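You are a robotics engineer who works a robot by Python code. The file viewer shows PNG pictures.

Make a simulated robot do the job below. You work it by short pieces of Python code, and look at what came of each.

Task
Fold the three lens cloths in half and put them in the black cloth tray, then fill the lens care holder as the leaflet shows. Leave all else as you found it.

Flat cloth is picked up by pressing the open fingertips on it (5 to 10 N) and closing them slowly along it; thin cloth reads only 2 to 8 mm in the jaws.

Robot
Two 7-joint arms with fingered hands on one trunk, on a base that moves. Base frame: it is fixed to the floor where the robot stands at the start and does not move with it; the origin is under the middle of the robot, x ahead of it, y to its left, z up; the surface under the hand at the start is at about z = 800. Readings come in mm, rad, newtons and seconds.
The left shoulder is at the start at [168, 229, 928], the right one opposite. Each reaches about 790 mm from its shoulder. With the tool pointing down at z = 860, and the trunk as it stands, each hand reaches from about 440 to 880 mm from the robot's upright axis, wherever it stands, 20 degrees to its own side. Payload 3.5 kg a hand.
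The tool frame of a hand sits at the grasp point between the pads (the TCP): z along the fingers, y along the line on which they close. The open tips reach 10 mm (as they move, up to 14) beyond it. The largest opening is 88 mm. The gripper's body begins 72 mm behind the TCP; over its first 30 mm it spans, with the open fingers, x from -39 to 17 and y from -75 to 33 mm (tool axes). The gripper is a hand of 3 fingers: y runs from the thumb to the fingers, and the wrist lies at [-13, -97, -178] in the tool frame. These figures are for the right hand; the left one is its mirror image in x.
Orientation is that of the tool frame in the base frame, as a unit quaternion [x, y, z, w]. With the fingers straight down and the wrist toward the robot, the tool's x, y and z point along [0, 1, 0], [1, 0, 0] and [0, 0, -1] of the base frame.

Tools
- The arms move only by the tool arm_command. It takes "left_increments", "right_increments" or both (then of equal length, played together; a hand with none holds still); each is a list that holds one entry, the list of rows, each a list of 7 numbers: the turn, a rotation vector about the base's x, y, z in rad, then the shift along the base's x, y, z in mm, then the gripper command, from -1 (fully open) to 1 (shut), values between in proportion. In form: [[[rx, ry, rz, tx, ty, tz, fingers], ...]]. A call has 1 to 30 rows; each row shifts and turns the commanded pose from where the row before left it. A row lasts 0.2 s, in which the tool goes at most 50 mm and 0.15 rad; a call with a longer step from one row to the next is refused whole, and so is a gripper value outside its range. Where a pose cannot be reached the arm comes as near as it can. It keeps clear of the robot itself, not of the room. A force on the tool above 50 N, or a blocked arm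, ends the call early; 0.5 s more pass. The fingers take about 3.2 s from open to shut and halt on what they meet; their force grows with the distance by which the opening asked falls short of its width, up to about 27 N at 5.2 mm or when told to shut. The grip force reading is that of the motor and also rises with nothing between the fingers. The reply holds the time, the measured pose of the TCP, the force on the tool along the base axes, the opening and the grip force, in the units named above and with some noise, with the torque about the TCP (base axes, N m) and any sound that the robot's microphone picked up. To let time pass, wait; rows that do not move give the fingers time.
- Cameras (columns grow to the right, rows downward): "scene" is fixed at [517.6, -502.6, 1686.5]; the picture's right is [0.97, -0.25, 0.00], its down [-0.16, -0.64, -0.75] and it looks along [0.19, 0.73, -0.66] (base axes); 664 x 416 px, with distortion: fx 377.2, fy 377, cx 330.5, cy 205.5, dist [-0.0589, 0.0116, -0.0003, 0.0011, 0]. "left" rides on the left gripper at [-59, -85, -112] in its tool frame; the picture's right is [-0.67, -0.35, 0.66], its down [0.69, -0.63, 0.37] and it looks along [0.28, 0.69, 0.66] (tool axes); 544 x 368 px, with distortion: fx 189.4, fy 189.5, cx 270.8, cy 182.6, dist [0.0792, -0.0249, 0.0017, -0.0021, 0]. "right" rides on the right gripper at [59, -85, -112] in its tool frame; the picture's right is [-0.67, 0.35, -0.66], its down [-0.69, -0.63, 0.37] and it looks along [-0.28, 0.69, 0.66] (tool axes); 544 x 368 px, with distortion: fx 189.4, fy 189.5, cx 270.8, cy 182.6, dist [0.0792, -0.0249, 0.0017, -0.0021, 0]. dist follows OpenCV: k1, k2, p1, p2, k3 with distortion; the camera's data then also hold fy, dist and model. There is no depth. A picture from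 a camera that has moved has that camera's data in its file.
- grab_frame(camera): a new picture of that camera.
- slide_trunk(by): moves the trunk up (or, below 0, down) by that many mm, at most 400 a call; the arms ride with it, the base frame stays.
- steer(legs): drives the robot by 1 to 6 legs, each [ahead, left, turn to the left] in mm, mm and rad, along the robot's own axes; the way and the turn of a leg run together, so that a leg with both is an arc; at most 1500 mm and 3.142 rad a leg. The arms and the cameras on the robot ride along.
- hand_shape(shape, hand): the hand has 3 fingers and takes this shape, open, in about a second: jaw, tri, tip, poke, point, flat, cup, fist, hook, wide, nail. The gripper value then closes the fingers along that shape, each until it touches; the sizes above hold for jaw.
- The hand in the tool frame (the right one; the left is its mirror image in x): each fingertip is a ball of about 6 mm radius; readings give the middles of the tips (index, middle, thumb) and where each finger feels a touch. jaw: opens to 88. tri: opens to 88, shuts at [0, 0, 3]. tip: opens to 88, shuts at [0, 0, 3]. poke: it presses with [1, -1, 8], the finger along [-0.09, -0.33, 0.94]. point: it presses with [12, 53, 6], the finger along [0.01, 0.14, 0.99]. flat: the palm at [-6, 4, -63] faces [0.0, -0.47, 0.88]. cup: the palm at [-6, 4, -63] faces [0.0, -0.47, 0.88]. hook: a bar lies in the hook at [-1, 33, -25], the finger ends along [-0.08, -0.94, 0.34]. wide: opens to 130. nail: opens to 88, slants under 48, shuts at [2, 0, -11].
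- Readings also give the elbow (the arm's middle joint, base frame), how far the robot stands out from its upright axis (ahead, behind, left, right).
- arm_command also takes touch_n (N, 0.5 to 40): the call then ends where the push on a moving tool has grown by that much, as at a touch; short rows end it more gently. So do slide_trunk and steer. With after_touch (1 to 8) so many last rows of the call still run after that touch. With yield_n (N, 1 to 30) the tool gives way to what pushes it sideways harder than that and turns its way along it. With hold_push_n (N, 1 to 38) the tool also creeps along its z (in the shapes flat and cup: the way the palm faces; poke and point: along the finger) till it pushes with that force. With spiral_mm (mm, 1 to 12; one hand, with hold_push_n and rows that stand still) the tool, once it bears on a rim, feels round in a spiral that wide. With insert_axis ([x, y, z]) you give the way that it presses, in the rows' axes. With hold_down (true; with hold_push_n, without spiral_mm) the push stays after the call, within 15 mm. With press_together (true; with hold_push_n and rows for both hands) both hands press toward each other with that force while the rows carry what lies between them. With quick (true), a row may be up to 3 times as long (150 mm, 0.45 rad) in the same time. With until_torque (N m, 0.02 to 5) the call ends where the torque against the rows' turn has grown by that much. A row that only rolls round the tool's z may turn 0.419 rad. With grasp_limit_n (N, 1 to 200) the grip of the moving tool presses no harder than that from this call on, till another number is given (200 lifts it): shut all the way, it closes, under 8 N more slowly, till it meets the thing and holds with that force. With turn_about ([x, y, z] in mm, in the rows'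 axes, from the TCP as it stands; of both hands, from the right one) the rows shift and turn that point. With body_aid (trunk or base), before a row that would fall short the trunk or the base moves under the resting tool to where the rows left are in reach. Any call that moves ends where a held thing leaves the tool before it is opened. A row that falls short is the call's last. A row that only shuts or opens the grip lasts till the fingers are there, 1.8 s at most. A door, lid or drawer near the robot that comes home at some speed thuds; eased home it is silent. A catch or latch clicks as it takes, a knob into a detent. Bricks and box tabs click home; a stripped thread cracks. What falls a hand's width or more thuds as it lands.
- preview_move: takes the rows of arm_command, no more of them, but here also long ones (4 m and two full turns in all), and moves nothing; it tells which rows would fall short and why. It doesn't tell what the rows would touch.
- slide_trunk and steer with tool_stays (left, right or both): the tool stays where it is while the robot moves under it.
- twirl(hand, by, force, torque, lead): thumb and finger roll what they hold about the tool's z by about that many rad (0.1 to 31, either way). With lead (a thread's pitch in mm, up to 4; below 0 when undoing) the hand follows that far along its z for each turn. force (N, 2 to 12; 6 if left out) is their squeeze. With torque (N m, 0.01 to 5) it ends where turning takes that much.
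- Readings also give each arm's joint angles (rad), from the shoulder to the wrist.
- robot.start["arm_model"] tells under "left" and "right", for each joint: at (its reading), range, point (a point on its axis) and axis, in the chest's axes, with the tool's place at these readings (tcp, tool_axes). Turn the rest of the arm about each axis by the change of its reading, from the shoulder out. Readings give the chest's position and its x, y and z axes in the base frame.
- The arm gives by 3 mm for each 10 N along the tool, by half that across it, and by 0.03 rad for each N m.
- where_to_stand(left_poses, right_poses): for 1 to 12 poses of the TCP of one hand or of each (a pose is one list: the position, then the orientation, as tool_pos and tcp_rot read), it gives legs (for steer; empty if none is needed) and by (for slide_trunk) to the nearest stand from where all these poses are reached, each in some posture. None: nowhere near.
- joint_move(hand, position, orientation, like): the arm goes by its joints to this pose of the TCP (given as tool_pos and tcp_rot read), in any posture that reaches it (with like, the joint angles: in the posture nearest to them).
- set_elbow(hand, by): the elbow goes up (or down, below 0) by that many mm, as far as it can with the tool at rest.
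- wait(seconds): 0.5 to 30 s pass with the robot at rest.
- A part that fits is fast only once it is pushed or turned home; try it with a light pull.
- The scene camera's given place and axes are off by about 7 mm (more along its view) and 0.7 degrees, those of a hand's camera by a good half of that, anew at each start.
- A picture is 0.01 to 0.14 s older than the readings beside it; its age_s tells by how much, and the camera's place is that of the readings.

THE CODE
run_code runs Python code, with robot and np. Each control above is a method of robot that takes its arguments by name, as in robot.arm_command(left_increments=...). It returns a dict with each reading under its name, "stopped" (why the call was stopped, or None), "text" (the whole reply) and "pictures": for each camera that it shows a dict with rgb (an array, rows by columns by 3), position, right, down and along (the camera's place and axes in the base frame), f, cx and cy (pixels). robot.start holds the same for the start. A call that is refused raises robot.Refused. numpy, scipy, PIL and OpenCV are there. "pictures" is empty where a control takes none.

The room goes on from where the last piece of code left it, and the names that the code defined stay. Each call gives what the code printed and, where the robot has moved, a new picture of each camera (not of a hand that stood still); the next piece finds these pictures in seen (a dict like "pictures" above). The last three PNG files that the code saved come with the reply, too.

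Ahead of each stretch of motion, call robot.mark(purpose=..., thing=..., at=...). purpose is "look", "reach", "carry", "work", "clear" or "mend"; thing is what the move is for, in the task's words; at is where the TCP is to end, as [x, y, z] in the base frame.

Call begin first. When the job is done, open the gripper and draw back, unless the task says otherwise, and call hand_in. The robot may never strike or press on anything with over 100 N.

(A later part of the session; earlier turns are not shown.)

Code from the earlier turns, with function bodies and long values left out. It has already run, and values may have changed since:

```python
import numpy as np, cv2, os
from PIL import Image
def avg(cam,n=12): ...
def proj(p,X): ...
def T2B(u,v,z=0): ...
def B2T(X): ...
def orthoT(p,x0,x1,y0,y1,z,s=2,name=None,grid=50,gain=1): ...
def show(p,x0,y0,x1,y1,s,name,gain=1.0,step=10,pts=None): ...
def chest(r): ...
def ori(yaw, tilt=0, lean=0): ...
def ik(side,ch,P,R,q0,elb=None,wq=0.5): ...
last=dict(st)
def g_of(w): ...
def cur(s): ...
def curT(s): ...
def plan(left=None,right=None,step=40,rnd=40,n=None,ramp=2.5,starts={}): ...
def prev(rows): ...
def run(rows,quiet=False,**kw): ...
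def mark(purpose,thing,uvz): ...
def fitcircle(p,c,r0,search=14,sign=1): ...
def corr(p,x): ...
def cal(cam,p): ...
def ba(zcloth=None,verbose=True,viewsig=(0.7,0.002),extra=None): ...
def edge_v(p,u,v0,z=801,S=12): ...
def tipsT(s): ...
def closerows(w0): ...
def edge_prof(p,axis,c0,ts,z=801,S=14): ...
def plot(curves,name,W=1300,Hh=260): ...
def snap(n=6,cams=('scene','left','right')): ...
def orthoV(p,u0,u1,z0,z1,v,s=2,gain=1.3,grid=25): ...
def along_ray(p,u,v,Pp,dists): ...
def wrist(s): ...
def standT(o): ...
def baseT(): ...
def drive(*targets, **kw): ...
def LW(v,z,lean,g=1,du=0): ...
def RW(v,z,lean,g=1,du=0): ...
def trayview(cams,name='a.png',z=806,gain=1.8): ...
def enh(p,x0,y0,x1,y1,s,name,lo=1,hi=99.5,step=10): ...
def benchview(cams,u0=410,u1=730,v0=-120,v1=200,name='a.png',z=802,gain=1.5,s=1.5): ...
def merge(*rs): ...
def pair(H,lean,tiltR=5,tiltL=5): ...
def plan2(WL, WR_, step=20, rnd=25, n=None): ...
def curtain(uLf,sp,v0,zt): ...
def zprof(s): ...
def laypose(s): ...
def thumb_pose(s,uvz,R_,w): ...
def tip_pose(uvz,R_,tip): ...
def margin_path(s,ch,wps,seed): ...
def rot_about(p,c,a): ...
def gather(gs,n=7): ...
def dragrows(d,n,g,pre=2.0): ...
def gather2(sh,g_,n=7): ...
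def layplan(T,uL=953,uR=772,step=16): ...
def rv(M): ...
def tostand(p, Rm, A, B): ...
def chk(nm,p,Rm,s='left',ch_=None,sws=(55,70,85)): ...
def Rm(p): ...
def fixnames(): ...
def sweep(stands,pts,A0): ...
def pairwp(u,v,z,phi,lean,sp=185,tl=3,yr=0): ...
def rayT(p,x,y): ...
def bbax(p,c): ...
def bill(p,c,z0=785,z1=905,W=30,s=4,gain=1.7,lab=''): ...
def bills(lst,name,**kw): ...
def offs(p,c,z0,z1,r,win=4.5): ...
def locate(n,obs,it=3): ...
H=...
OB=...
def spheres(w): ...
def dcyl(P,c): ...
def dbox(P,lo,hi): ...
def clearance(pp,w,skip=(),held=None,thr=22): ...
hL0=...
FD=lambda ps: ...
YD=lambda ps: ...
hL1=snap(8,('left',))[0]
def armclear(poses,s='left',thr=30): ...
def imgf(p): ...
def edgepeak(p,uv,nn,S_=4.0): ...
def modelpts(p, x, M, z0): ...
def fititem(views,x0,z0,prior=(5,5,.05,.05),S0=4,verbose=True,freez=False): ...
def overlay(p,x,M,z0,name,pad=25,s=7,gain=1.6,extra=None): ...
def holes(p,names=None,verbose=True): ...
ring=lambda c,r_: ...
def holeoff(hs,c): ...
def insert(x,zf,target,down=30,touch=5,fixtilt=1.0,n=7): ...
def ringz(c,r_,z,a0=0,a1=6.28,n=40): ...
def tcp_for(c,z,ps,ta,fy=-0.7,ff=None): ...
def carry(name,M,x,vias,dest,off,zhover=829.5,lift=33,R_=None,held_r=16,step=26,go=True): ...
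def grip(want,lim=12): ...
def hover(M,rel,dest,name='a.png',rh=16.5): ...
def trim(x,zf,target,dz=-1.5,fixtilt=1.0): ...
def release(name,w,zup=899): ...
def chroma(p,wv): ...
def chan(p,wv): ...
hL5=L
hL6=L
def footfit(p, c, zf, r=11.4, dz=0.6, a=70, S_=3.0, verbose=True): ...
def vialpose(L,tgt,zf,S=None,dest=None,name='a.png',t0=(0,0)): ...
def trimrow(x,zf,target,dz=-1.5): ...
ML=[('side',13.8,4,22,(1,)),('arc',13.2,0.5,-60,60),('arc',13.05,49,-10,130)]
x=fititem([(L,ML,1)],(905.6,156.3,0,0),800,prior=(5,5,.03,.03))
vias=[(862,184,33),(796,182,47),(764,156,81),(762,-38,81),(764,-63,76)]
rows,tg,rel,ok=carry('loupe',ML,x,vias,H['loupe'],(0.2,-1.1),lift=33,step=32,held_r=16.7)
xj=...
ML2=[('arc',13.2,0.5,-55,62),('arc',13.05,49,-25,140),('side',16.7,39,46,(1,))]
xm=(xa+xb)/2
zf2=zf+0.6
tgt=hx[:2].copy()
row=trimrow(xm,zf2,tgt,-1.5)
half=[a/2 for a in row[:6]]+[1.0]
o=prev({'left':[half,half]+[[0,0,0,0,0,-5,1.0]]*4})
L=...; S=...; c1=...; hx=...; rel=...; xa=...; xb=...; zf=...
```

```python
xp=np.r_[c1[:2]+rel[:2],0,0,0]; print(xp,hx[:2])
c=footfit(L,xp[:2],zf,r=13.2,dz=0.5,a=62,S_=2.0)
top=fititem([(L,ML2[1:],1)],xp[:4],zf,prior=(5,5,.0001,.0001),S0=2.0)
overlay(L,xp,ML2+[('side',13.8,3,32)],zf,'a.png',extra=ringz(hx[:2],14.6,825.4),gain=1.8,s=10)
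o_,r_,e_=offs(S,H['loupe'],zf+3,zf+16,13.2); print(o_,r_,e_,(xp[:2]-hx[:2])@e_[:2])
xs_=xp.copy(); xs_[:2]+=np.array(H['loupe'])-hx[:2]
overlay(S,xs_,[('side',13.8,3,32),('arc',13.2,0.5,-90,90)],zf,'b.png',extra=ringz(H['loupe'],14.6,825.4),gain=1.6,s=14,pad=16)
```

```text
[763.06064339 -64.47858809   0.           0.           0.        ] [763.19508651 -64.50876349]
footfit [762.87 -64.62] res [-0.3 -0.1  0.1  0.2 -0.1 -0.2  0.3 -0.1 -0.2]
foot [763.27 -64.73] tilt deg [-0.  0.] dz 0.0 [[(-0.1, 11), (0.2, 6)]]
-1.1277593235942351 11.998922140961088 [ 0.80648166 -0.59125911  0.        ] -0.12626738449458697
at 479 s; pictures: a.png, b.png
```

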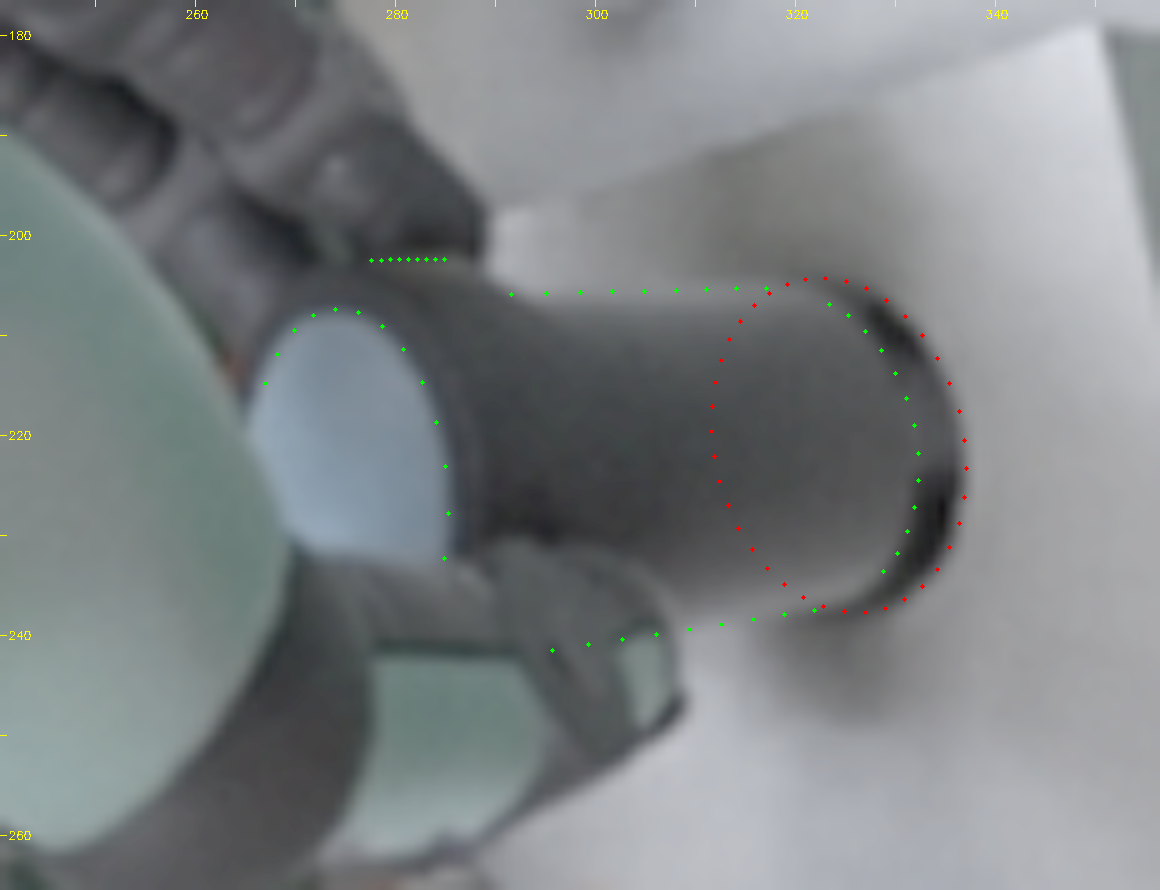

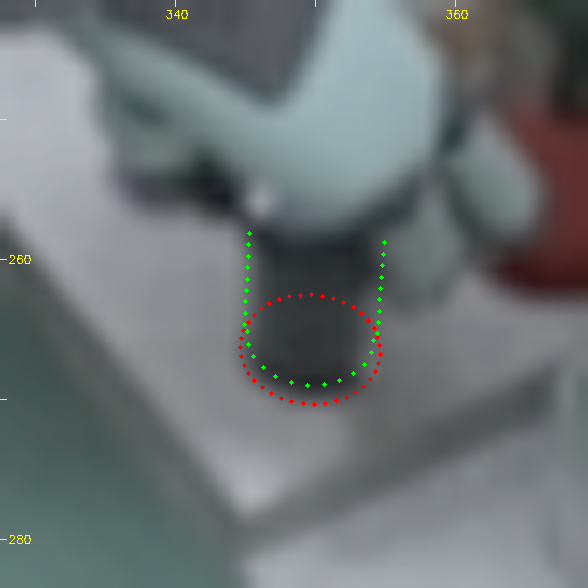

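```python
d=T2B(0.5,-0.1,-2.5)
r=run({'left':[[0,0,0]+[float(a) for a in d]+[1.0]]+[[0,0,0,0,0,-3,1.0]]*2},touch_n=5)
S,L=snap(8,('scene','left')); c2=curT('left'); zf2=zf+c2[2]-c1[2]; xq=xp.copy(); xq[:2]+=(c2-c1)[:2]
top=fititem([(L,ML2[1:],1)],xq[:4],zf2,prior=(5,5,.0001,.0001),S0=2.5); print(zf2,top[:2]-xq[:2],last['left_fingertips'])
overlay(L,xq,ML2+[('side',13.8,3,32)],zf2,'a.png',extra=ringz(hx[:2],14.6,825.4),gain=1.8,s=10)
```

```text
>> left joints allow a turn about the tool's z of: [0.698, -0.349] | stops so far: 1
t 480.1 stopped None base [158. -90.] -17.6 chest [244.5, -38.4, 1024.6]
  left [760.  -69.6 864.7] F [ 0.8  0.7 -1.7] w 25.8 gf 14.9 elbow [ 561.  210. 1170.] q [-0.74  2.55  0.98  1.97  1.42 -0.83  0.92]
foot [763.99 -64.44] tilt deg [-0.  0.] dz 0.0 [[(-0.11, 11), (0.21, 7)]]
820.7742334435493 [ 0.23322006 -0.16940562] [[-5.1, 15.8, 2.6], [9.5, 18.8, 3.2], [0.5, -20.7, 1.3]]
at 480 s; pictures: scene, left, a.png
```

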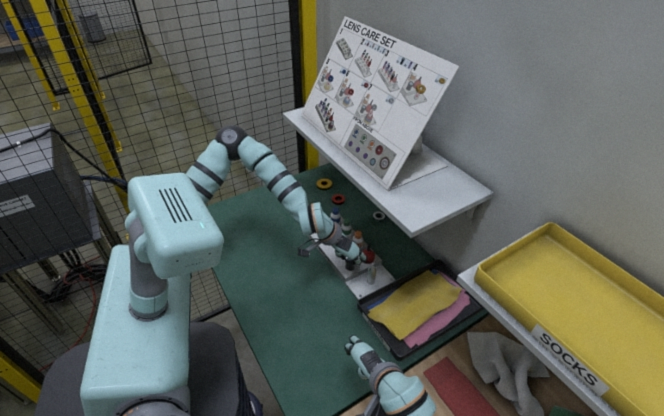

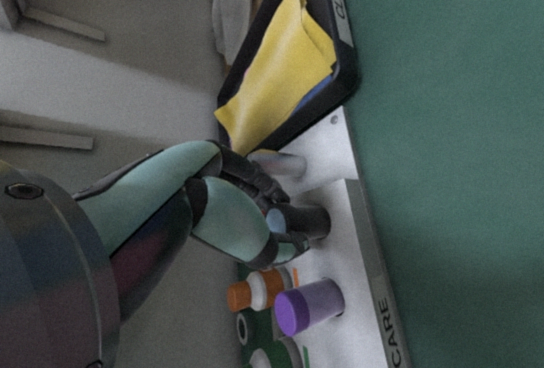

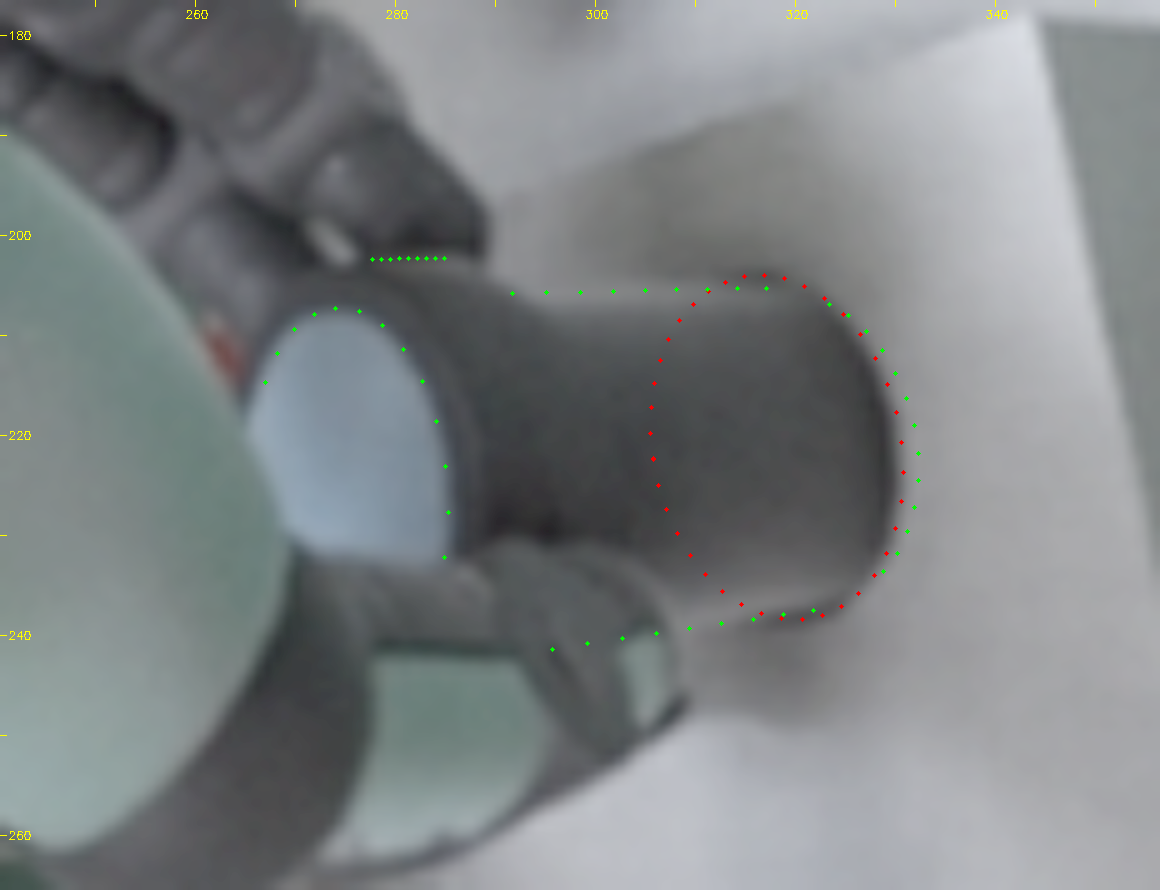

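```python
r=run({'left':[[0,0,0,0,0,-4.6,1.0]]*3},touch_n=5)
c3=curT('left'); print('foot z',zf+c3[2]-c1[2], last['left_fingertips'])
OB['loupe']=[764.4,-62.8,16.7,857]
S,L=snap(8,('scene','left')); hL13=L
RG={'yellow':(915,337),'blue':(786,325),'red':(912,232),'silver':(983,85)}
VW={k:globals()[k] for k in ['hL0','hL1','hL2','hL3','hL4','hL5','hL6','hL7','hL8','hL9','hL10','hL11','hL12','hL13','yL1','yL2'] if k in globals()}
for n,c in list(RG.items())+[('peg',H['peg'])]:
    out=[]
    for k,p in VW.items():
        uv=proj(p,T2B(c[0],c[1],810 if n!='peg' else 840))[0]; d=np.linalg.norm(B2T(p['position'])-[c[0],c[1],810])
        if 15<uv[0]<529 and 15<uv[1]<353: out.append((k,round(d),tuple(np.round(uv).astype(int).tolist())))
    print(n,out)
```

```text
>> left joints allow a turn about the tool's z of: [0.698, -0.349] | stops so far: 1
t 481.2 stopped None base [158. -90.] -17.6 chest [244.6, -38.5, 1023.7]
  left [759.5 -70.1 851.4] F [2.  1.7 0.5] w 25.9 gf 15.5 elbow [ 566.  210. 1158.] q [-0.8   2.55  1.02  1.97  1.37 -0.84  0.95]
foot z 807.4742334435493 [[-5.1, 15.8, 2.6], [9.5, 18.8, 3.2], [0.5, -20.7, 1.3]]
yellow [('hL2', 343, (278, 284)), ('hL6', 384, (228, 300)), ('hL7', 261, (270, 331))]
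blue [('hL2', 238, (335, 324)), ('hL6', 274, (266, 339)), ('yL1', 225, (204, 325)), ('yL2', 255, (235, 333))]
red [('hL2', 313, (272, 216)), ('hL3', 288, (306, 302)), ('hL6', 353, (232, 234)), ('hL7', 225, (273, 229)), ('hL8', 127, (407, 223)), ('hL9', 204, (334, 319)), ('hL10', 184, (315, 329)), ('hL11', 184, (315, 329)), ('yL1', 365, (150, 293)), ('yL2', 386, (175, 300))]
silver [('hL1', 446, (276, 274)), ('hL2', 394, (251, 140)), ('hL3', 317, (271, 189)), ('hL4', 216, (273, 311)), ('hL5', 341, (234, 323)), ('hL6', 428, (225, 160)), ('hL7', 311, (251, 127)), ('hL8', 228, (287, 99)), ('hL9', 262, (277, 176)), ('hL10', 246, (262, 172)), ('hL11', 246, (262, 172)), ('hL12', 387, (225, 337)), ('hL13', 393, (233, 334)), ('yL1', 500, (141, 238)), ('yL2', 514, (160, 246))]
peg [('hL0', 198, (402, 316)), ('hL1', 254, (295, 158)), ('hL5', 152, (305, 140)), ('hL12', 227, (286, 170)), ('hL13', 210, (264, 170)), ('yL1', 557, (170, 118)), ('yL2', 563, (186, 131))]
at 481 s; pictures: scene, left
```

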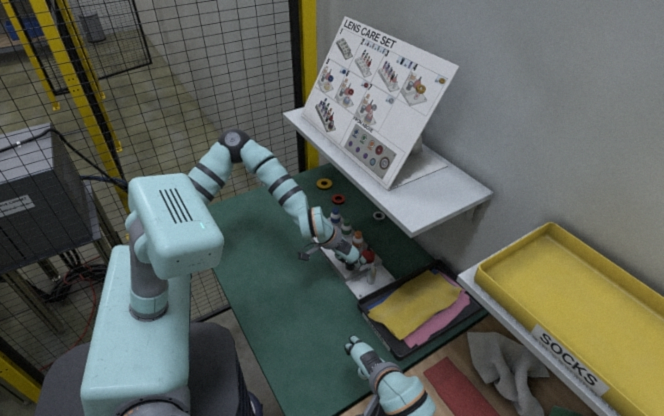

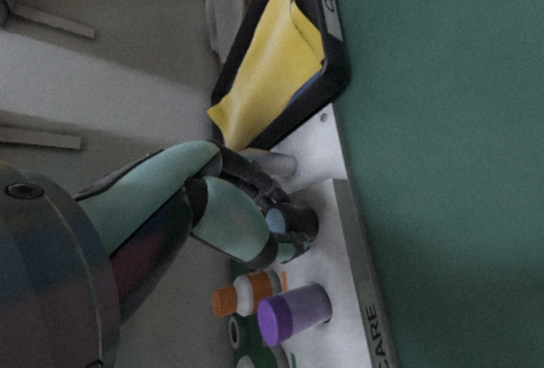

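```python
Sx=cal('scene',avg('scene',24)[0])
im=show(Sx,300,10,465,195,7,None,1.1); Image.fromarray(im).save('a.png')
rowsI=[]
for n,ks in [('yellow',['hL2','hL7']),('blue',['hL2','yL1']),('red',['hL8','hL9']),('silver',['hL8','hL4'])]:
    c=RG[n]; rowsI.append(np.vstack([orthoT(VW[k],c[0]-40,c[0]+40,c[1]-40,c[1]+40,810,s=4,grid=20,gain=1.8) for k in ks]))
Image.fromarray(np.hstack(rowsI)).save('b.png')
Image.fromarray(np.hstack([bill(VW[k],H['peg'],z0=785,z1=890,W=24,s=6,gain=1.2,lab=k) for k in ['hL0','hL1','hL5','hL12']]+[bill(Sx,H['peg'],z0=785,z1=890,W=24,s=6,gain=1.2,lab='S')])).save('c.png')
```

```text
at 481 s; pictures: a.png, b.png, c.png
```

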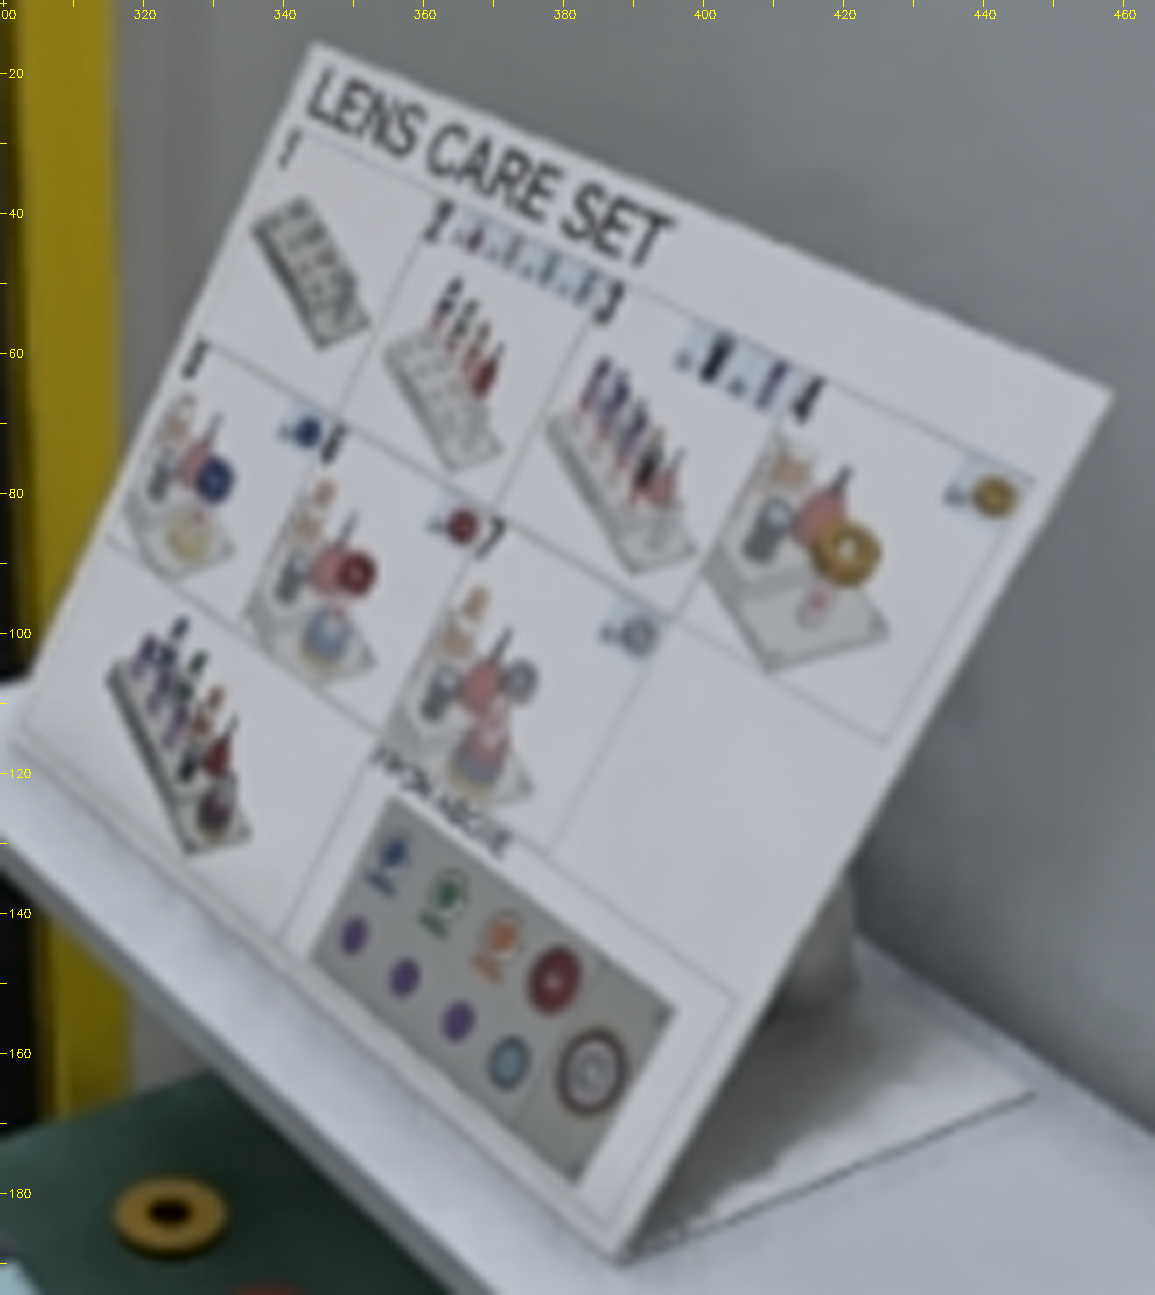

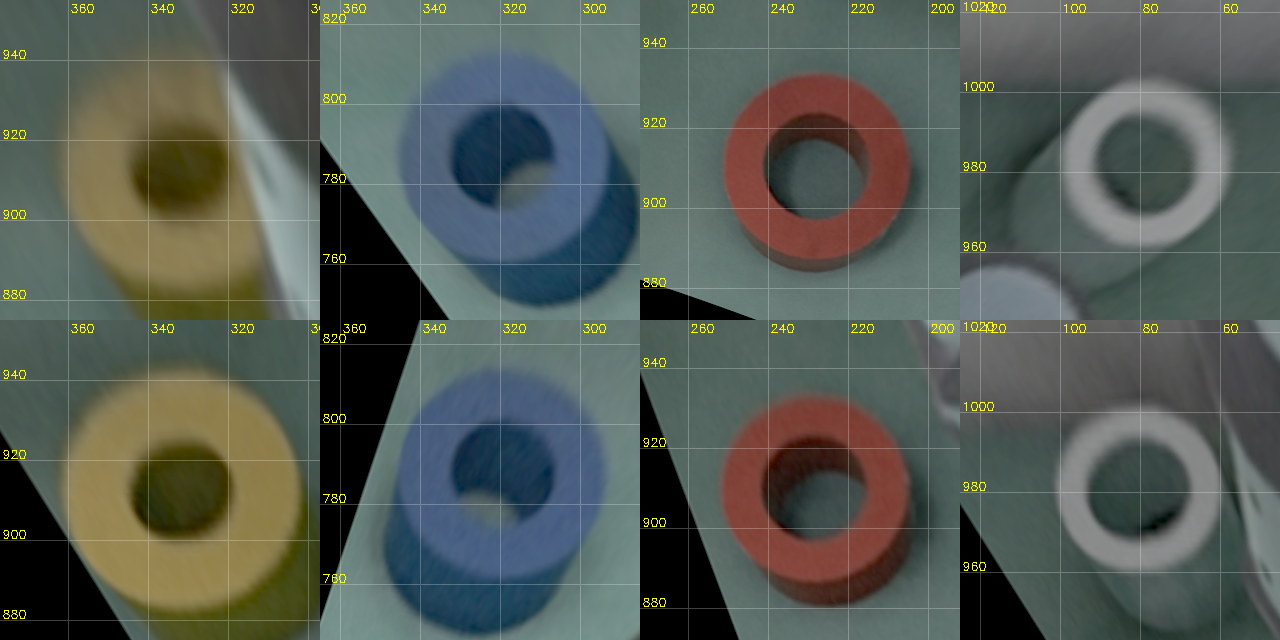

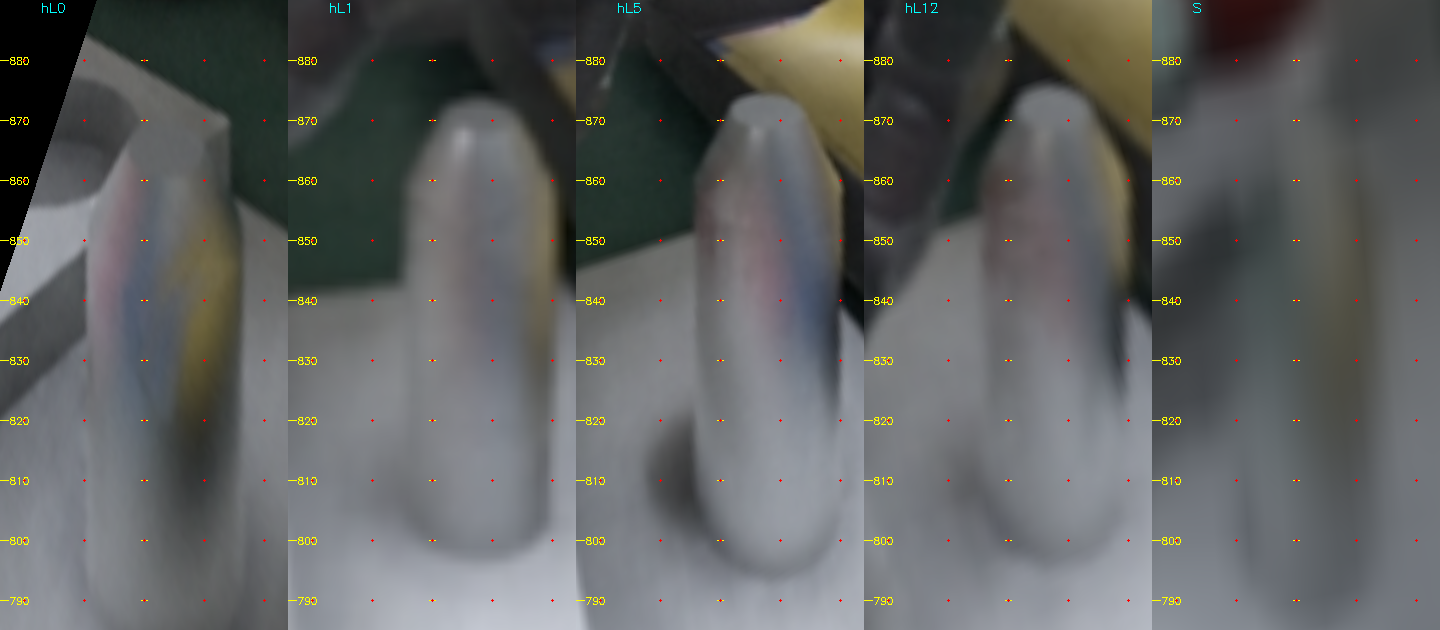

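```python
PV=['hL0','hL1','hL5','hL12']
# lateral offsets of the peg's axis read off the billboards (mm to the right), and tip heights
obs={'hL0':(3.3,866.5),'hL1':(7.9,870.8),'hL5':(8.0,871.3),'hL12':(7.9,872.6)}
A=[];b=[]; rays=[]
for k,(s_,z_) in obs.items():
    e,d=bbax(VW[k],H['peg']); P=np.array([H['peg'][0],H['peg'][1],z_])+s_*e; o=B2T(VW[k]['position']); v=(P-o)/np.linalg.norm(P-o); rays.append((o,v))
M_=sum(np.eye(3)-np.outer(v,v) for o,v in rays); X=np.linalg.solve(M_,sum((np.eye(3)-np.outer(v,v))@o for o,v in rays)); print('tip',np.round(X,1),[round(np.linalg.norm(np.cross(X-o,v)),2) for o,v in rays])
pg=X[:2]
Image.fromarray(np.hstack([bill(VW[k],pg,z0=780,z1=885,W=22,s=6,gain=1.2,lab=k) for k in PV])).save('a.png')
def ringfit(p,c,ro,z,ri=13):
    pr={'rgb':p['rgb']}
    a=fitcircle(p,(c[0],c[1],z),ri,search=6,sign=1); b=fitcircle(p,(a[0][0],a[0][1],z),ro,search=0,sign=-1) if a else None
    return a,b
RG={'yellow':(913,332),'blue':(787,319.5),'red':(910,228),'silver':(981,80)}; RO={'yellow':30,'blue':26.3,'red':23.3,'silver':20.7}
for n,ks in [('yellow',['hL2','hL7']),('blue',['hL2','yL1','yL2']),('red',['hL8','hL9','hL7']),('silver',['hL8','hL4','hL3'])]:
    for z in (809,810,811):
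        print(n,z,[(k,)+tuple((np.round(o[0][:2],1).tolist(),round(float(o[1]),1)) if o else None for o in ringfit(VW[k],RG[n],RO[n],z)) for k in ks])
```

```text
tip [ 793.8 -128.3  871.7] [np.float64(0.15), np.float64(0.15), np.float64(0.43), np.float64(0.47)]
yellow 809 [('hL2', ([914.9, 332.8], 13.0), ([914.1, 333.4], 28.9)), ('hL7', ([914.0, 332.8], 13.0), ([914.0, 332.9], 29.7))]
yellow 810 [('hL2', ([912.6, 331.7], 12.9), ([911.8, 332.3], 28.7)), ('hL7', ([912.4, 331.7], 12.9), ([912.3, 331.8], 29.4))]
yellow 811 [('hL2', ([910.3, 330.7], 12.8), ([909.5, 331.2], 28.4)), ('hL7', ([910.7, 330.7], 12.8), ([910.7, 330.8], 29.2))]
blue 809 [('hL2', ([788.1, 320.5], 13.3), ([785.3, 318.0], 23.2)), ('yL1', ([789.7, 318.7], 13.2), ([786.1, 319.4], 23.2)), ('yL2', ([788.7, 319.3], 13.3), ([786.1, 319.9], 23.8))]
blue 810 [('hL2', ([786.8, 319.5], 13.2), ([784.0, 317.0], 23.0)), ('yL1', ([788.0, 319.3], 13.1), ([784.4, 320.1], 22.9)), ('yL2', ([787.4, 319.6], 13.2), ([784.8, 320.3], 23.6))]
blue 811 [('hL2', ([785.5, 318.5], 13.1), ([782.8, 316.1], 22.9)), ('yL1', ([786.4, 319.9], 13.0), ([783.0, 320.7], 22.8)), ('yL2', ([786.2, 320.0], 13.2), ([783.6, 320.7], 23.5))]
red 809 [('hL8', ([911.0, 228.0], 13.5), ([908.6, 226.7], 21.3)), ('hL9', ([910.8, 229.0], 13.3), ([911.3, 229.7], 24.1)), ('hL7', ([910.2, 219.9], 16.2), ([910.4, 220.0], 22.0))]
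red 810 [('hL8', ([910.5, 228.0], 13.4), ([908.0, 226.9], 21.1)), ('hL9', ([910.0, 228.7], 13.2), ([910.5, 229.2], 23.9)), ('hL7', ([908.5, 219.8], 16.0), ([908.2, 219.3], 21.0))]
red 811 [('hL8', ([910.0, 228.1], 13.2), ([907.5, 227.1], 21.0)), ('hL9', ([909.3, 228.3], 13.1), ([908.9, 227.7], 22.7)), ('hL7', ([906.9, 219.7], 15.9), ([905.2, 219.9], 20.6))]
silver 809 [('hL8', ([983.2, 77.4], 13.1), ([983.3, 77.3], 20.7)), ('hL4', ([982.3, 81.4], 13.2), ([982.2, 81.3], 20.6)), ('hL3', ([987.6, 78.5], 15.0), ([987.3, 77.4], 27.8))]
silver 810 [('hL8', ([982.0, 78.8], 13.0), ([982.2, 78.7], 20.5)), ('hL4', ([980.7, 80.5], 13.0), ([980.7, 80.4], 20.4)), ('hL3', ([985.3, 78.5], 14.8), ([985.3, 77.4], 27.7))]
silver 811 [('hL8', ([980.9, 80.2], 12.8), ([981.0, 80.1], 20.3)), ('hL4', ([979.2, 79.6], 12.9), ([979.1, 79.5], 20.2)), ('hL3', ([983.2, 78.7], 14.7), ([982.7, 77.7], 27.4))]
at 481 s; pictures: a.png
```

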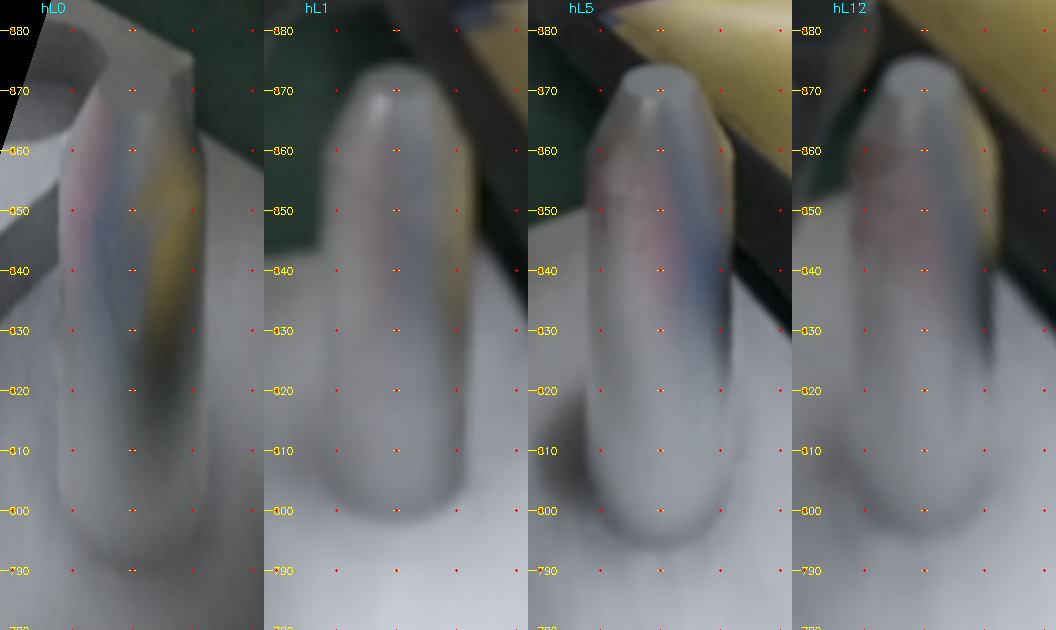

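```python
PG=np.array([793.8,-128.3]); OB['peg']=[794.3,-126.9,12.3,871.5]
RG={'yellow':(911,330.8),'blue':(786,319.8),'red':(909.6,228.2),'silver':(980,80)}; RO={'yellow':29.3,'blue':26.3,'red':23.3,'silver':20.3}
for n in RG: OB['r'+n]=[RG[n][0],RG[n][1],RO[n],811]
c0=curT('left'); R0=cur('left')[1]
for yw,ta in [(-25,0),(-30,5),(-40,5)]:
    G=ori(yw,ta,0); T=tcp_for(RG['yellow'],809.5,yw,ta,fy=-0.7,ff=1.5); gy=g_of(76)
    wR=[((c0[0],c0[1],897),R0,g_of(46)),((762,60,900),None,g_of(60)),((775,190,893),None,gy),((T[0],T[1],838),G,gy)]
    G2=ori(-22,ta,0)
    w2=wR+[(T,G,gy),((T[0],T[1],835),G,1),((790,205,885),None,1),((766,130,902),None,1),((764,-60,902),None,1),((PG[0],PG[1],895),G2,1),((PG[0],PG[1],817),G2,1)]
    rows2,poses2=plan(left=w2,step=45,rnd=25); print(yw,ta); prev(rows2); clearance(poses2['left'],68,skip=('peg','ryellow')); armclear(poses2)
```

```text
-25 0
preview: 29 rows every row is in reach
left fingertips at the last pose, as now bent (base frame): [[811.0, 107.0, 813.0], [816.0, 121.0, 813.0], [775.0, 115.0, 814.0]]
clear: {'blue': (8, 'tip', 19), 'green': (13, 'tip', 21), 'orange': (11, 'tip', 22), 'vA': (16, 'tip', 3), 'vB': (17, 'tip', 5), 'vC': (16, 'tip', 6), 'loupe': (16, 'tip', 0), 'nozzle': (17, 'tip', 23), 'holder': (15, 'tip', 28), 'tray': (11, 'fing', 28)}
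ik err 11 6.1
ik err 12 41.2
ik err 13 46.3
ik err 14 13.1
ik err 25 28.2
ik err 26 49.7
ik err 27 59.9
ik err 28 65.4
arm: {} end elbow [ 582.  220. 1109.] q [-1.12  2.54  1.29  1.83  1.28 -0.83  1.53]
-30 5
preview: 28 rows every row is in reach
left fingertips at the last pose, as now bent (base frame): [[811.0, 108.0, 813.0], [815.0, 121.0, 814.0], [775.0, 115.0, 814.0]]
clear: {'blue': (8, 'tip', 18), 'green': (13, 'tip', 20), 'orange': (12, 'tip', 21), 'vA': (15, 'tip', 3), 'vB': (19, 'tip', 5), 'vC': (16, 'tip', 6), 'loupe': (16, 'tip', 0), 'nozzle': (19, 'tip', 23), 'holder': (15, 'tip', 27), 'tray': (9, 'fing', 27)}
ik err 11 22.6
ik err 12 44.4
ik err 13 19.1
ik err 24 36.3
ik err 25 60.2
ik err 26 70.3
ik err 27 75.8
arm: {} end elbow [ 582.  220. 1109.] q [-1.12  2.54  1.31  1.86  1.26 -0.9   1.53]
-40 5
preview: 29 rows every row is in reach
left fingertips at the last pose, as now bent (base frame): [[812.0, 108.0, 813.0], [816.0, 121.0, 814.0], [775.0, 115.0, 815.0]]
clear: {'blue': (7, 'tip', 18), 'green': (13, 'tip', 20), 'orange': (14, 'tip', 21), 'vA': (15, 'tip', 3), 'vB': (18, 'tip', 5), 'vC': (16, 'tip', 6), 'loupe': (16, 'tip', 0), 'nozzle': (19, 'tip', 23), 'holder': (15, 'tip', 28), 'tray': (9, 'fing', 28)}
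ik err 11 35.2
ik err 12 63.4
ik err 13 45.3
ik err 14 9.2
ik err 25 40.6
ik err 26 60.3
ik err 27 70.4
ik err 28 75.8
arm: {} end elbow [ 582.  220. 1109.] q [-1.12  2.54  1.31  1.86  1.26 -0.9   1.53]
at 481 s; pictures: scene
```

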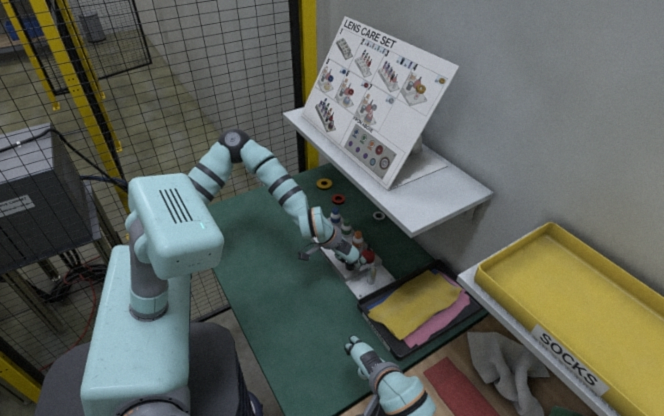

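```python
ch=chest(last); q=np.array(last['left_joint angles']); p_,r_=cur('left'); q2,e,pts=ik('left',ch,p_,r_,q); P_=[B2T(a) for a in pts]; print(np.round(P_))
SH=P_[1]; L1=np.linalg.norm(P_[3]-P_[1]); L2=np.linalg.norm(P_[5]-P_[3]); print(L1,L2)
print([ (round(j['range'][0],2),round(j['range'][1],2)) for j in robot.start['arm_model']['left']['joints']] if 'joints' in robot.start['arm_model']['left'] else robot.start['arm_model']['left'].keys())
def elbowring(T,G):
    W=np.array(T)+B2T(G@np.array([13,-97,-178.])); d=W-SH; D=np.linalg.norm(d); a=(L1**2-L2**2+D*D)/(2*D); r=np.sqrt(max(L1**2-a*a,0)); n=d/D; C=SH+a*n
    up=np.array([0,0,1.])-n*n[2]; up/=np.linalg.norm(up); sd=np.cross(up,n)
    return W,D,[(k,np.round(C+r*(np.cos(np.radians(k))*sd+np.sin(np.radians(k))*up)).tolist()) for k in (-45,0,45,90)]
for T,G in [((911,331,810),ori(-25,0)),((775,190,893),ori(-30,5)),((845,260,865),ori(-28,3)),((786,320,810),ori(-25,0)),((786,320,810),ori(-5,0)),((910,228,810),ori(-25,0)),((980,80,810),ori(-55,10)),((794,-128,817),ori(-22,0))]:
    W,D,E=elbowring(T,G); print(T,np.round(W),round(D),E)
```

```text
[[ 305.   45. 1013.]
 [ 313.  111. 1024.]
 [ 385.  149. 1063.]
 [ 571.  214. 1144.]
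 [ 619.  138. 1112.]
 [ 664.  -30. 1026.]
 [ 695.  -46.  983.]]
302.50375062332307 287.4114728132548
dict_keys(['at', 'range', 'point', 'axis', 'slides', 'tcp', 'tool_axes'])
(911, 331, 810) [829. 384. 988.] 585 [(-45, [563.0, 275.0, 978.0]), (0, [559.0, 286.0, 1006.0]), (45, [566.0, 277.0, 1034.0]), (90, [580.0, 252.0, 1045.0])]
(775, 190, 893) [ 690.  236. 1071.] 400 [(-45, [481.0, 328.0, 897.0]), (0, [443.0, 383.0, 1049.0]), (45, [446.0, 317.0, 1201.0]), (90, [488.0, 169.0, 1264.0])]
(845, 260, 865) [ 761.  309. 1043.] 490 [(-45, [503.0, 321.0, 918.0]), (0, [479.0, 364.0, 1034.0]), (45, [494.0, 318.0, 1150.0]), (90, [539.0, 211.0, 1198.0])]
(786, 320, 810) [704. 373. 988.] 472 [(-45, [438.0, 346.0, 881.0]), (0, [418.0, 394.0, 1005.0]), (45, [454.0, 357.0, 1130.0]), (90, [527.0, 255.0, 1182.0])]
(786, 320, 810) [691. 341. 988.] 444 [(-45, [429.0, 343.0, 869.0]), (0, [409.0, 397.0, 1005.0]), (45, [448.0, 355.0, 1142.0]), (90, [524.0, 240.0, 1199.0])]
(910, 228, 810) [828. 281. 988.] 543 [(-45, [547.0, 274.0, 924.0]), (0, [542.0, 308.0, 1006.0]), (45, [558.0, 277.0, 1087.0]), (90, [585.0, 201.0, 1120.0])]
(980, 80, 810) [910. 149. 988.] 599 [(-45, [619.0, 131.0, 1006.0]), (0, [619.0, 131.0, 1006.0]), (45, [619.0, 131.0, 1006.0]), (90, [619.0, 131.0, 1006.0])]
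(794, -128, 817) [709. -80. 995.] 441 [(-45, [572.0, 140.0, 871.0]), (0, [605.0, 188.0, 1009.0]), (45, [588.0, 132.0, 1147.0]), (90, [532.0, 6.0, 1205.0])]
at 481 s; pictures: none, as the robot has not moved
```

```python
GRn=ori(-20,2,0); T=tcp_for(RG['yellow'],809.5,-20,2,fy=-0.7,ff=1.3); gy=g_of(74)
wR=[((c0[0],c0[1],903),R0,g_of(44)),((760,60,905),None,g_of(55)),((775,190,897),None,g_of(68)),((T[0]-6,T[1]-6,842),GRn,gy),((T[0],T[1],830),GRn,gy)]
rows,poses=plan(left=wR,step=40,rnd=25); o=prev(rows); clearance(poses['left'][:3],44,skip=('loupe',)); clearance(poses['left'][3:],62,skip=('loupe',))
if 'every row' in o['text']:
    release('loupe',44,903)
    mark('reach','yellow ring',T)
    r=run(rows)
    S,L=snap(8,('scene','left')); hL14=L
    for z in (810,811): print(z,[(np.round(o[0][:2],1).tolist(),round(float(o[1]),1),round(o[2],2)) if o else None for o in ringfit(L,RG['yellow'],29.3,z)])
    c=RG['yellow']; orthoT(L,c[0]-50,c[0]+50,c[1]-50,c[1]+50,810.8,s=6,grid=10,gain=1.8,name='a.png'); print(tipsT('left'))
```

```text
preview: 16 rows left hand would fall short: row 15, 16 (row 15: joint 1, 5 at its end (1 is at the shoulder); short by 14.0 mm and 0.035 rad; another posture of the arm reaches the last pose; with body_aid the robot looks for a place from which the rows are in reach)
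left fingertips at the last pose, as now bent (base frame): [[788.0, 580.0, 826.0], [792.0, 593.0, 827.0], [751.0, 586.0, 828.0]]
clear: {'peg': (14, 'fing', 0)}
clear: {'blue': (14, 'tip', 4), 'green': (21, 'tip', 2), 'vA': (21, 'tip', 1), 'vB': (20, 'tip', 2), 'vC': (19, 'tip', 4), 'ryellow': (11, 'tip', 12)}
at 481 s; pictures: scene
```

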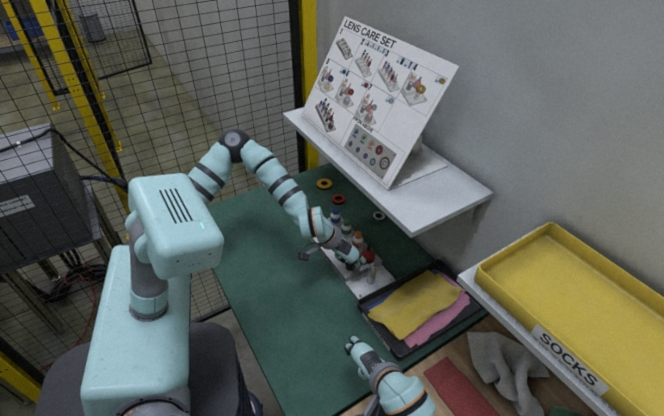

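```python
def pv(rows):
    n=len(rows['left']); 
    import io,contextlib
    with contextlib.redirect_stdout(io.StringIO()): o=prev(rows)
    return o['text'].split('\n')[0][:170]
print(np.round(np.array(robot.start['arm_model']['left']['range']),2))
for yw,ta in [(-20,2),(-25,2),(-30,2),(-35,2),(-40,2),(-45,2),(-30,6),(-40,6)]:
    G=ori(yw,ta,0); T=tcp_for(RG['yellow'],809.5,yw,ta,fy=-0.7,ff=1.3)
    for nm,Rm_ in [('even',None),('late',ori(-55,16,0)),('early',G)]:
        wR=[((c0[0],c0[1],903),R0,g_of(44)),((760,60,905),None,g_of(55)),((775,190,897),Rm_,g_of(68)),((T[0]-6,T[1]-6,842),G,gy),((T[0],T[1],830),G,gy)]
        rows,poses=plan(left=wR,step=40,rnd=25); rows['left']+= [[0,0,0,0,0,-7,gy]]*3
        print(yw,ta,nm,pv(rows))
```

```text
[[-1.15  2.97]
 [-0.4   2.57]
 [-2.57  2.57]
 [ 0.03  2.51]
 [-2.86  2.86]
 [-2.86  2.86]
 [-3.    3.  ]]
-20 2 even left hand would fall short: row 15, 16, 18 (row 15: joint 1, 5 at its end (1 is at the shoulder); short by 14.0 mm and 0.035 rad; another posture of the arm reaches the l
-20 2 late left hand would fall short: row 15, 16, 18 (row 15: joint 1, 5 at its end (1 is at the shoulder); short by 18.0 mm and 0.052 rad; another posture of the arm reaches the l
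-20 2 early left hand would fall short: row 17, 18, 20 (row 17: joint 1, 5 at its end (1 is at the shoulder); short by 15.0 mm and 0.0 rad; another posture of the arm reaches the las
-25 2 even left hand would fall short: row 15, 16, 18 (row 15: joint 1, 5 at its end (1 is at the shoulder); short by 26.0 mm and 0.07 rad; another posture of the arm reaches the la
-25 2 late left hand would fall short: row 14, 15, 17 (row 14: joint 1, 5 at its end (1 is at the shoulder); short by 28.0 mm and 0.07 rad; another posture of the arm reaches the la
-25 2 early left hand would fall short: row 16, 17, 19 (row 16: joint 1, 5 at its end (1 is at the shoulder); short by 26.0 mm and 0.0 rad; another posture of the arm reaches the las
-30 2 even left hand would fall short: row 13, 14, 15, 17 (row 13: joint 1, 5 at its end (1 is at the shoulder); short by 7.0 mm and 0.017 rad; another posture of the arm reaches th
-30 2 late left hand would fall short: row 13, 14, 15, 17 (row 13: joint 1, 5 at its end (1 is at the shoulder); short by 11.0 mm and 0.017 rad; another posture of the arm reaches t
-30 2 early left hand would fall short: row 15, 16, 17, 19 (row 15: joint 1, 5 at its end (1 is at the shoulder); short by 11.0 mm and 0.0 rad; another posture of the arm reaches the
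-35 2 even left hand would fall short: row 13, 14, 15, 17 (row 13: joint 1, 5 at its end (1 is at the shoulder); short by 16.0 mm and 0.035 rad; another posture of the arm reaches t
-35 2 late left hand would fall short: row 13, 14, 15, 17 (row 13: joint 1, 5 at its end (1 is at the shoulder); short by 22.0 mm and 0.052 rad; another posture of the arm reaches t
-35 2 early left hand would fall short: row 14, 15, 16, 18 (row 14: joint 1, 5 at its end (1 is at the shoulder); short by 22.0 mm and 0.0 rad; another posture of the arm reaches the
-40 2 even left hand would fall short: row 13, 14, 15, 17 (row 13: joint 1, 5 at its end (1 is at the shoulder); short by 25.0 mm and 0.052 rad; another posture of the arm reaches t
-40 2 late left hand would fall short: row 13, 14, 15, 17 (row 13: joint 1, 5 at its end (1 is at the shoulder); short by 31.0 mm and 0.052 rad; another posture of the arm reaches t
-40 2 early left hand would fall short: row 14, 15, 16, 18 (row 14: joint 1, 5 at its end (1 is at the shoulder); short by 38.0 mm and 0.0 rad; another posture of the arm reaches the
-45 2 even left hand would fall short: row 13, 14, 15, 17 (row 13: joint 1, 5 at its end (1 is at the shoulder); short by 32.0 mm and 0.07 rad; another posture of the arm reaches th
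-45 2 late left hand would fall short: row 13, 14, 15, 17 (row 13: joint 1, 5 at its end (1 is at the shoulder); short by 41.0 mm and 0.07 rad; another posture of the arm reaches th
-45 2 early left hand would fall short: row 12, 13, 14, 15, 17 (row 12: joint 1, 5 at its end (1 is at the shoulder); short by 11.0 mm and 0.0 rad; another posture of the arm reaches
-30 6 even left hand would fall short: row 14, 15, 17 (row 14: joint 1, 5 at its end (1 is at the shoulder); short by 22.0 mm and 0.052 rad; another posture of the arm reaches the l
-30 6 late left hand would fall short: row 14, 15, 17 (row 14: joint 1, 5 at its end (1 is at the shoulder); short by 26.0 mm and 0.052 rad; another posture of the arm reaches the l
-30 6 early left hand would fall short: row 16, 17, 19 (row 16: joint 1, 5 at its end (1 is at the shoulder); short by 23.0 mm and 0.0 rad; another posture of the arm reaches the las
-40 6 even left hand would fall short: row 13, 14, 15, 17 (row 13: joint 1, 5 at its end (1 is at the shoulder); short by 14.0 mm and 0.035 rad; another posture of the arm reaches t
-40 6 late left hand would fall short: row 13, 14, 15, 17 (row 13: joint 1, 5 at its end (1 is at the shoulder); short by 20.0 mm and 0.035 rad; another posture of the arm reaches t
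-40 6 early left hand would fall short: row 13, 14, 15, 17 (row 13: joint 1, 5 at its end (1 is at the shoulder); short by 20.0 mm and 0.0 rad; another posture of the arm reaches the
at 481 s; pictures: scene
```

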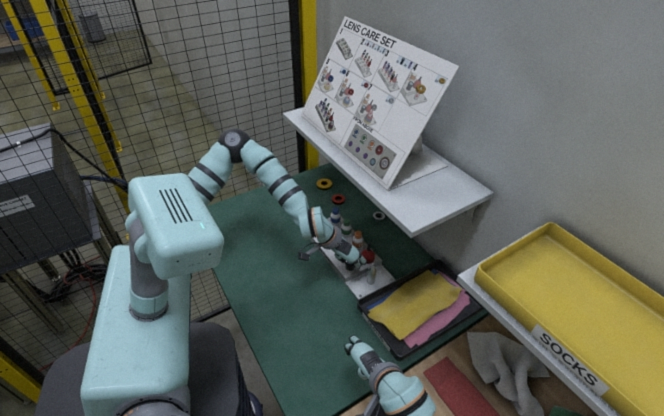

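```python
print({k:v for k,v in o.items() if k!='pictures'})
res=[]
for yw,ta in [(-20,2),(-30,2),(-10,2),(0,2)]:
    G=ori(yw,ta,0); T=tcp_for(RG['yellow'],809.5,yw,ta,fy=-0.7,ff=1.3)
    P1=[((c0[0],c0[1],903),R0,g_of(44))]
    E=[((T[0]-6,T[1]-6,842),G,gy),((T[0],T[1],830),G,gy)]
    for nm,mid in [('a',[((760,125,903),R0,g_of(55)),((800,190,892),ori(-55,16),g_of(64)),((870,230,870),ori(-50,12),gy)]),
                   ('b',[((745,60,905),R0,g_of(55)),((745,190,897),ori(-50,16),g_of(68)),((800,290,870),None,gy)]),
                   ('c',[((750,60,905),None,g_of(55)),((750,190,897),G,g_of(68)),((800,290,870),G,gy)]),
                   ('d',[((760,60,905),None,g_of(55)),((775,190,897),None,g_of(68))])]:
        for st in (40,32):
            rows,poses=plan(left=P1+mid+E,step=st,rnd=25); n=len(rows['left']); rows['left']+= [[0,0,0,0,0,-7,gy]]*3
            print(yw,ta,nm,st,n,pv(rows)[:130])
```

```text
{'stopped': None, 'text': 'left hand would fall short: row 15, 16 (row 15: joint 1, 5 at its end (1 is at the shoulder); short by 14.0 mm and 0.035 rad; another posture of the arm reaches the last pose; with body_aid the robot looks for a place from which the rows are in reach)\nleft fingertips at the last pose, as now bent (base frame): [[788.0, 580.0, 826.0], [792.0, 593.0, 827.0], [751.0, 586.0, 828.0]]', 'left hand would fall short': 'row 15, 16 (row 15: joint 1, 5 at its end (1 is at the shoulder); short by 14.0 mm and 0.035 rad; another posture of the arm reaches the last pose; with body_aid the robot looks for a place from which the rows are in reach)', 'left fingertips at the last pose, as now bent (base frame)': [[788.0, 580.0, 826.0], [792.0, 593.0, 827.0], [751.0, 586.0, 828.0]]}
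-20 2 a 40 18 left hand would fall short: row 16, 17, 18, 20 (row 16: joint 1, 5 at its end (1 is at the shoulder); short by 9.0 mm and 0.035 ra
-20 2 a 32 21 left hand would fall short: row 19, 20, 21, 23 (row 19: joint 1, 5 at its end (1 is at the shoulder); short by 11.0 mm and 0.052 r
-20 2 b 40 18 every row is in reach
-20 2 b 32 22 every row is in reach
-20 2 c 40 19 every row is in reach
-20 2 c 32 23 every row is in reach
-20 2 d 40 16 left hand would fall short: row 15, 16, 18 (row 15: joint 1, 5 at its end (1 is at the shoulder); short by 14.0 mm and 0.035 rad; 
-20 2 d 32 20 left hand would fall short: row 19, 20, 22 (row 19: joint 1, 5 at its end (1 is at the shoulder); short by 17.0 mm and 0.052 rad; 
-30 2 a 40 16 left hand would fall short: row 14, 15, 16, 18 (row 14: joint 1, 5 at its end (1 is at the shoulder); short by 30.0 mm and 0.105 r
-30 2 a 32 20 left hand would fall short: row 17, 18, 19, 20, 22 (row 17: joint 1, 5 at its end (1 is at the shoulder); short by 13.0 mm and 0.0
-30 2 b 40 17 every row is in reach
-30 2 b 32 21 every row is in reach
-30 2 c 40 18 every row is in reach
-30 2 c 32 22 every row is in reach
-30 2 d 40 15 left hand would fall short: row 13, 14, 15, 17 (row 13: joint 1, 5 at its end (1 is at the shoulder); short by 7.0 mm and 0.017 ra
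-30 2 d 32 19 left hand would fall short: row 17, 18, 19, 21 (row 17: joint 1, 5 at its end (1 is at the shoulder); short by 17.0 mm and 0.052 r
-10 2 a 40 19 left hand would fall short: row 19, 21 (row 19: joint 1, 5 at its end (1 is at the shoulder); short by 5.0 mm and 0.0 rad; another
-10 2 a 32 23 left hand would fall short: row 23, 25 (row 23: joint 1, 5 at its end (1 is at the shoulder); short by 6.0 mm and 0.0 rad; another
-10 2 b 40 20 every row is in reach
-10 2 b 32 24 every row is in reach
-10 2 c 40 20 every row is in reach
-10 2 c 32 25 every row is in reach
-10 2 d 40 18 left hand would fall short: row 18, 20 (row 18: joint 1, 5 at its end (1 is at the shoulder); short by 5.0 mm and 0.0 rad; another
-10 2 d 32 22 left hand would fall short: row 22, 24 (row 22: joint 1, 5 at its end (1 is at the shoulder); short by 5.0 mm and 0.0 rad; another
0 2 a 40 20 left hand would fall short: row 23 (row 23: joint 1, 5 at its end (1 is at the shoulder); short by 8.0 mm and 0.0 rad; another pos
0 2 a 32 25 left hand would fall short: row 28 (row 28: joint 1, 5 at its end (1 is at the shoulder); short by 8.0 mm and 0.0 rad; another pos
0 2 b 40 21 every row is in reach
0 2 b 32 26 every row is in reach
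0 2 c 40 22 every row is in reach
0 2 c 32 27 every row is in reach
0 2 d 40 19 left hand would fall short: row 22 (row 22: joint 1, 5 at its end (1 is at the shoulder); short by 8.0 mm and 0.0 rad; another pos
0 2 d 32 24 left hand would fall short: row 27 (row 27: joint 1, 5 at its end (1 is at the shoulder); short by 8.0 mm and 0.0 rad; another pos
at 481 s; pictures: scene
```

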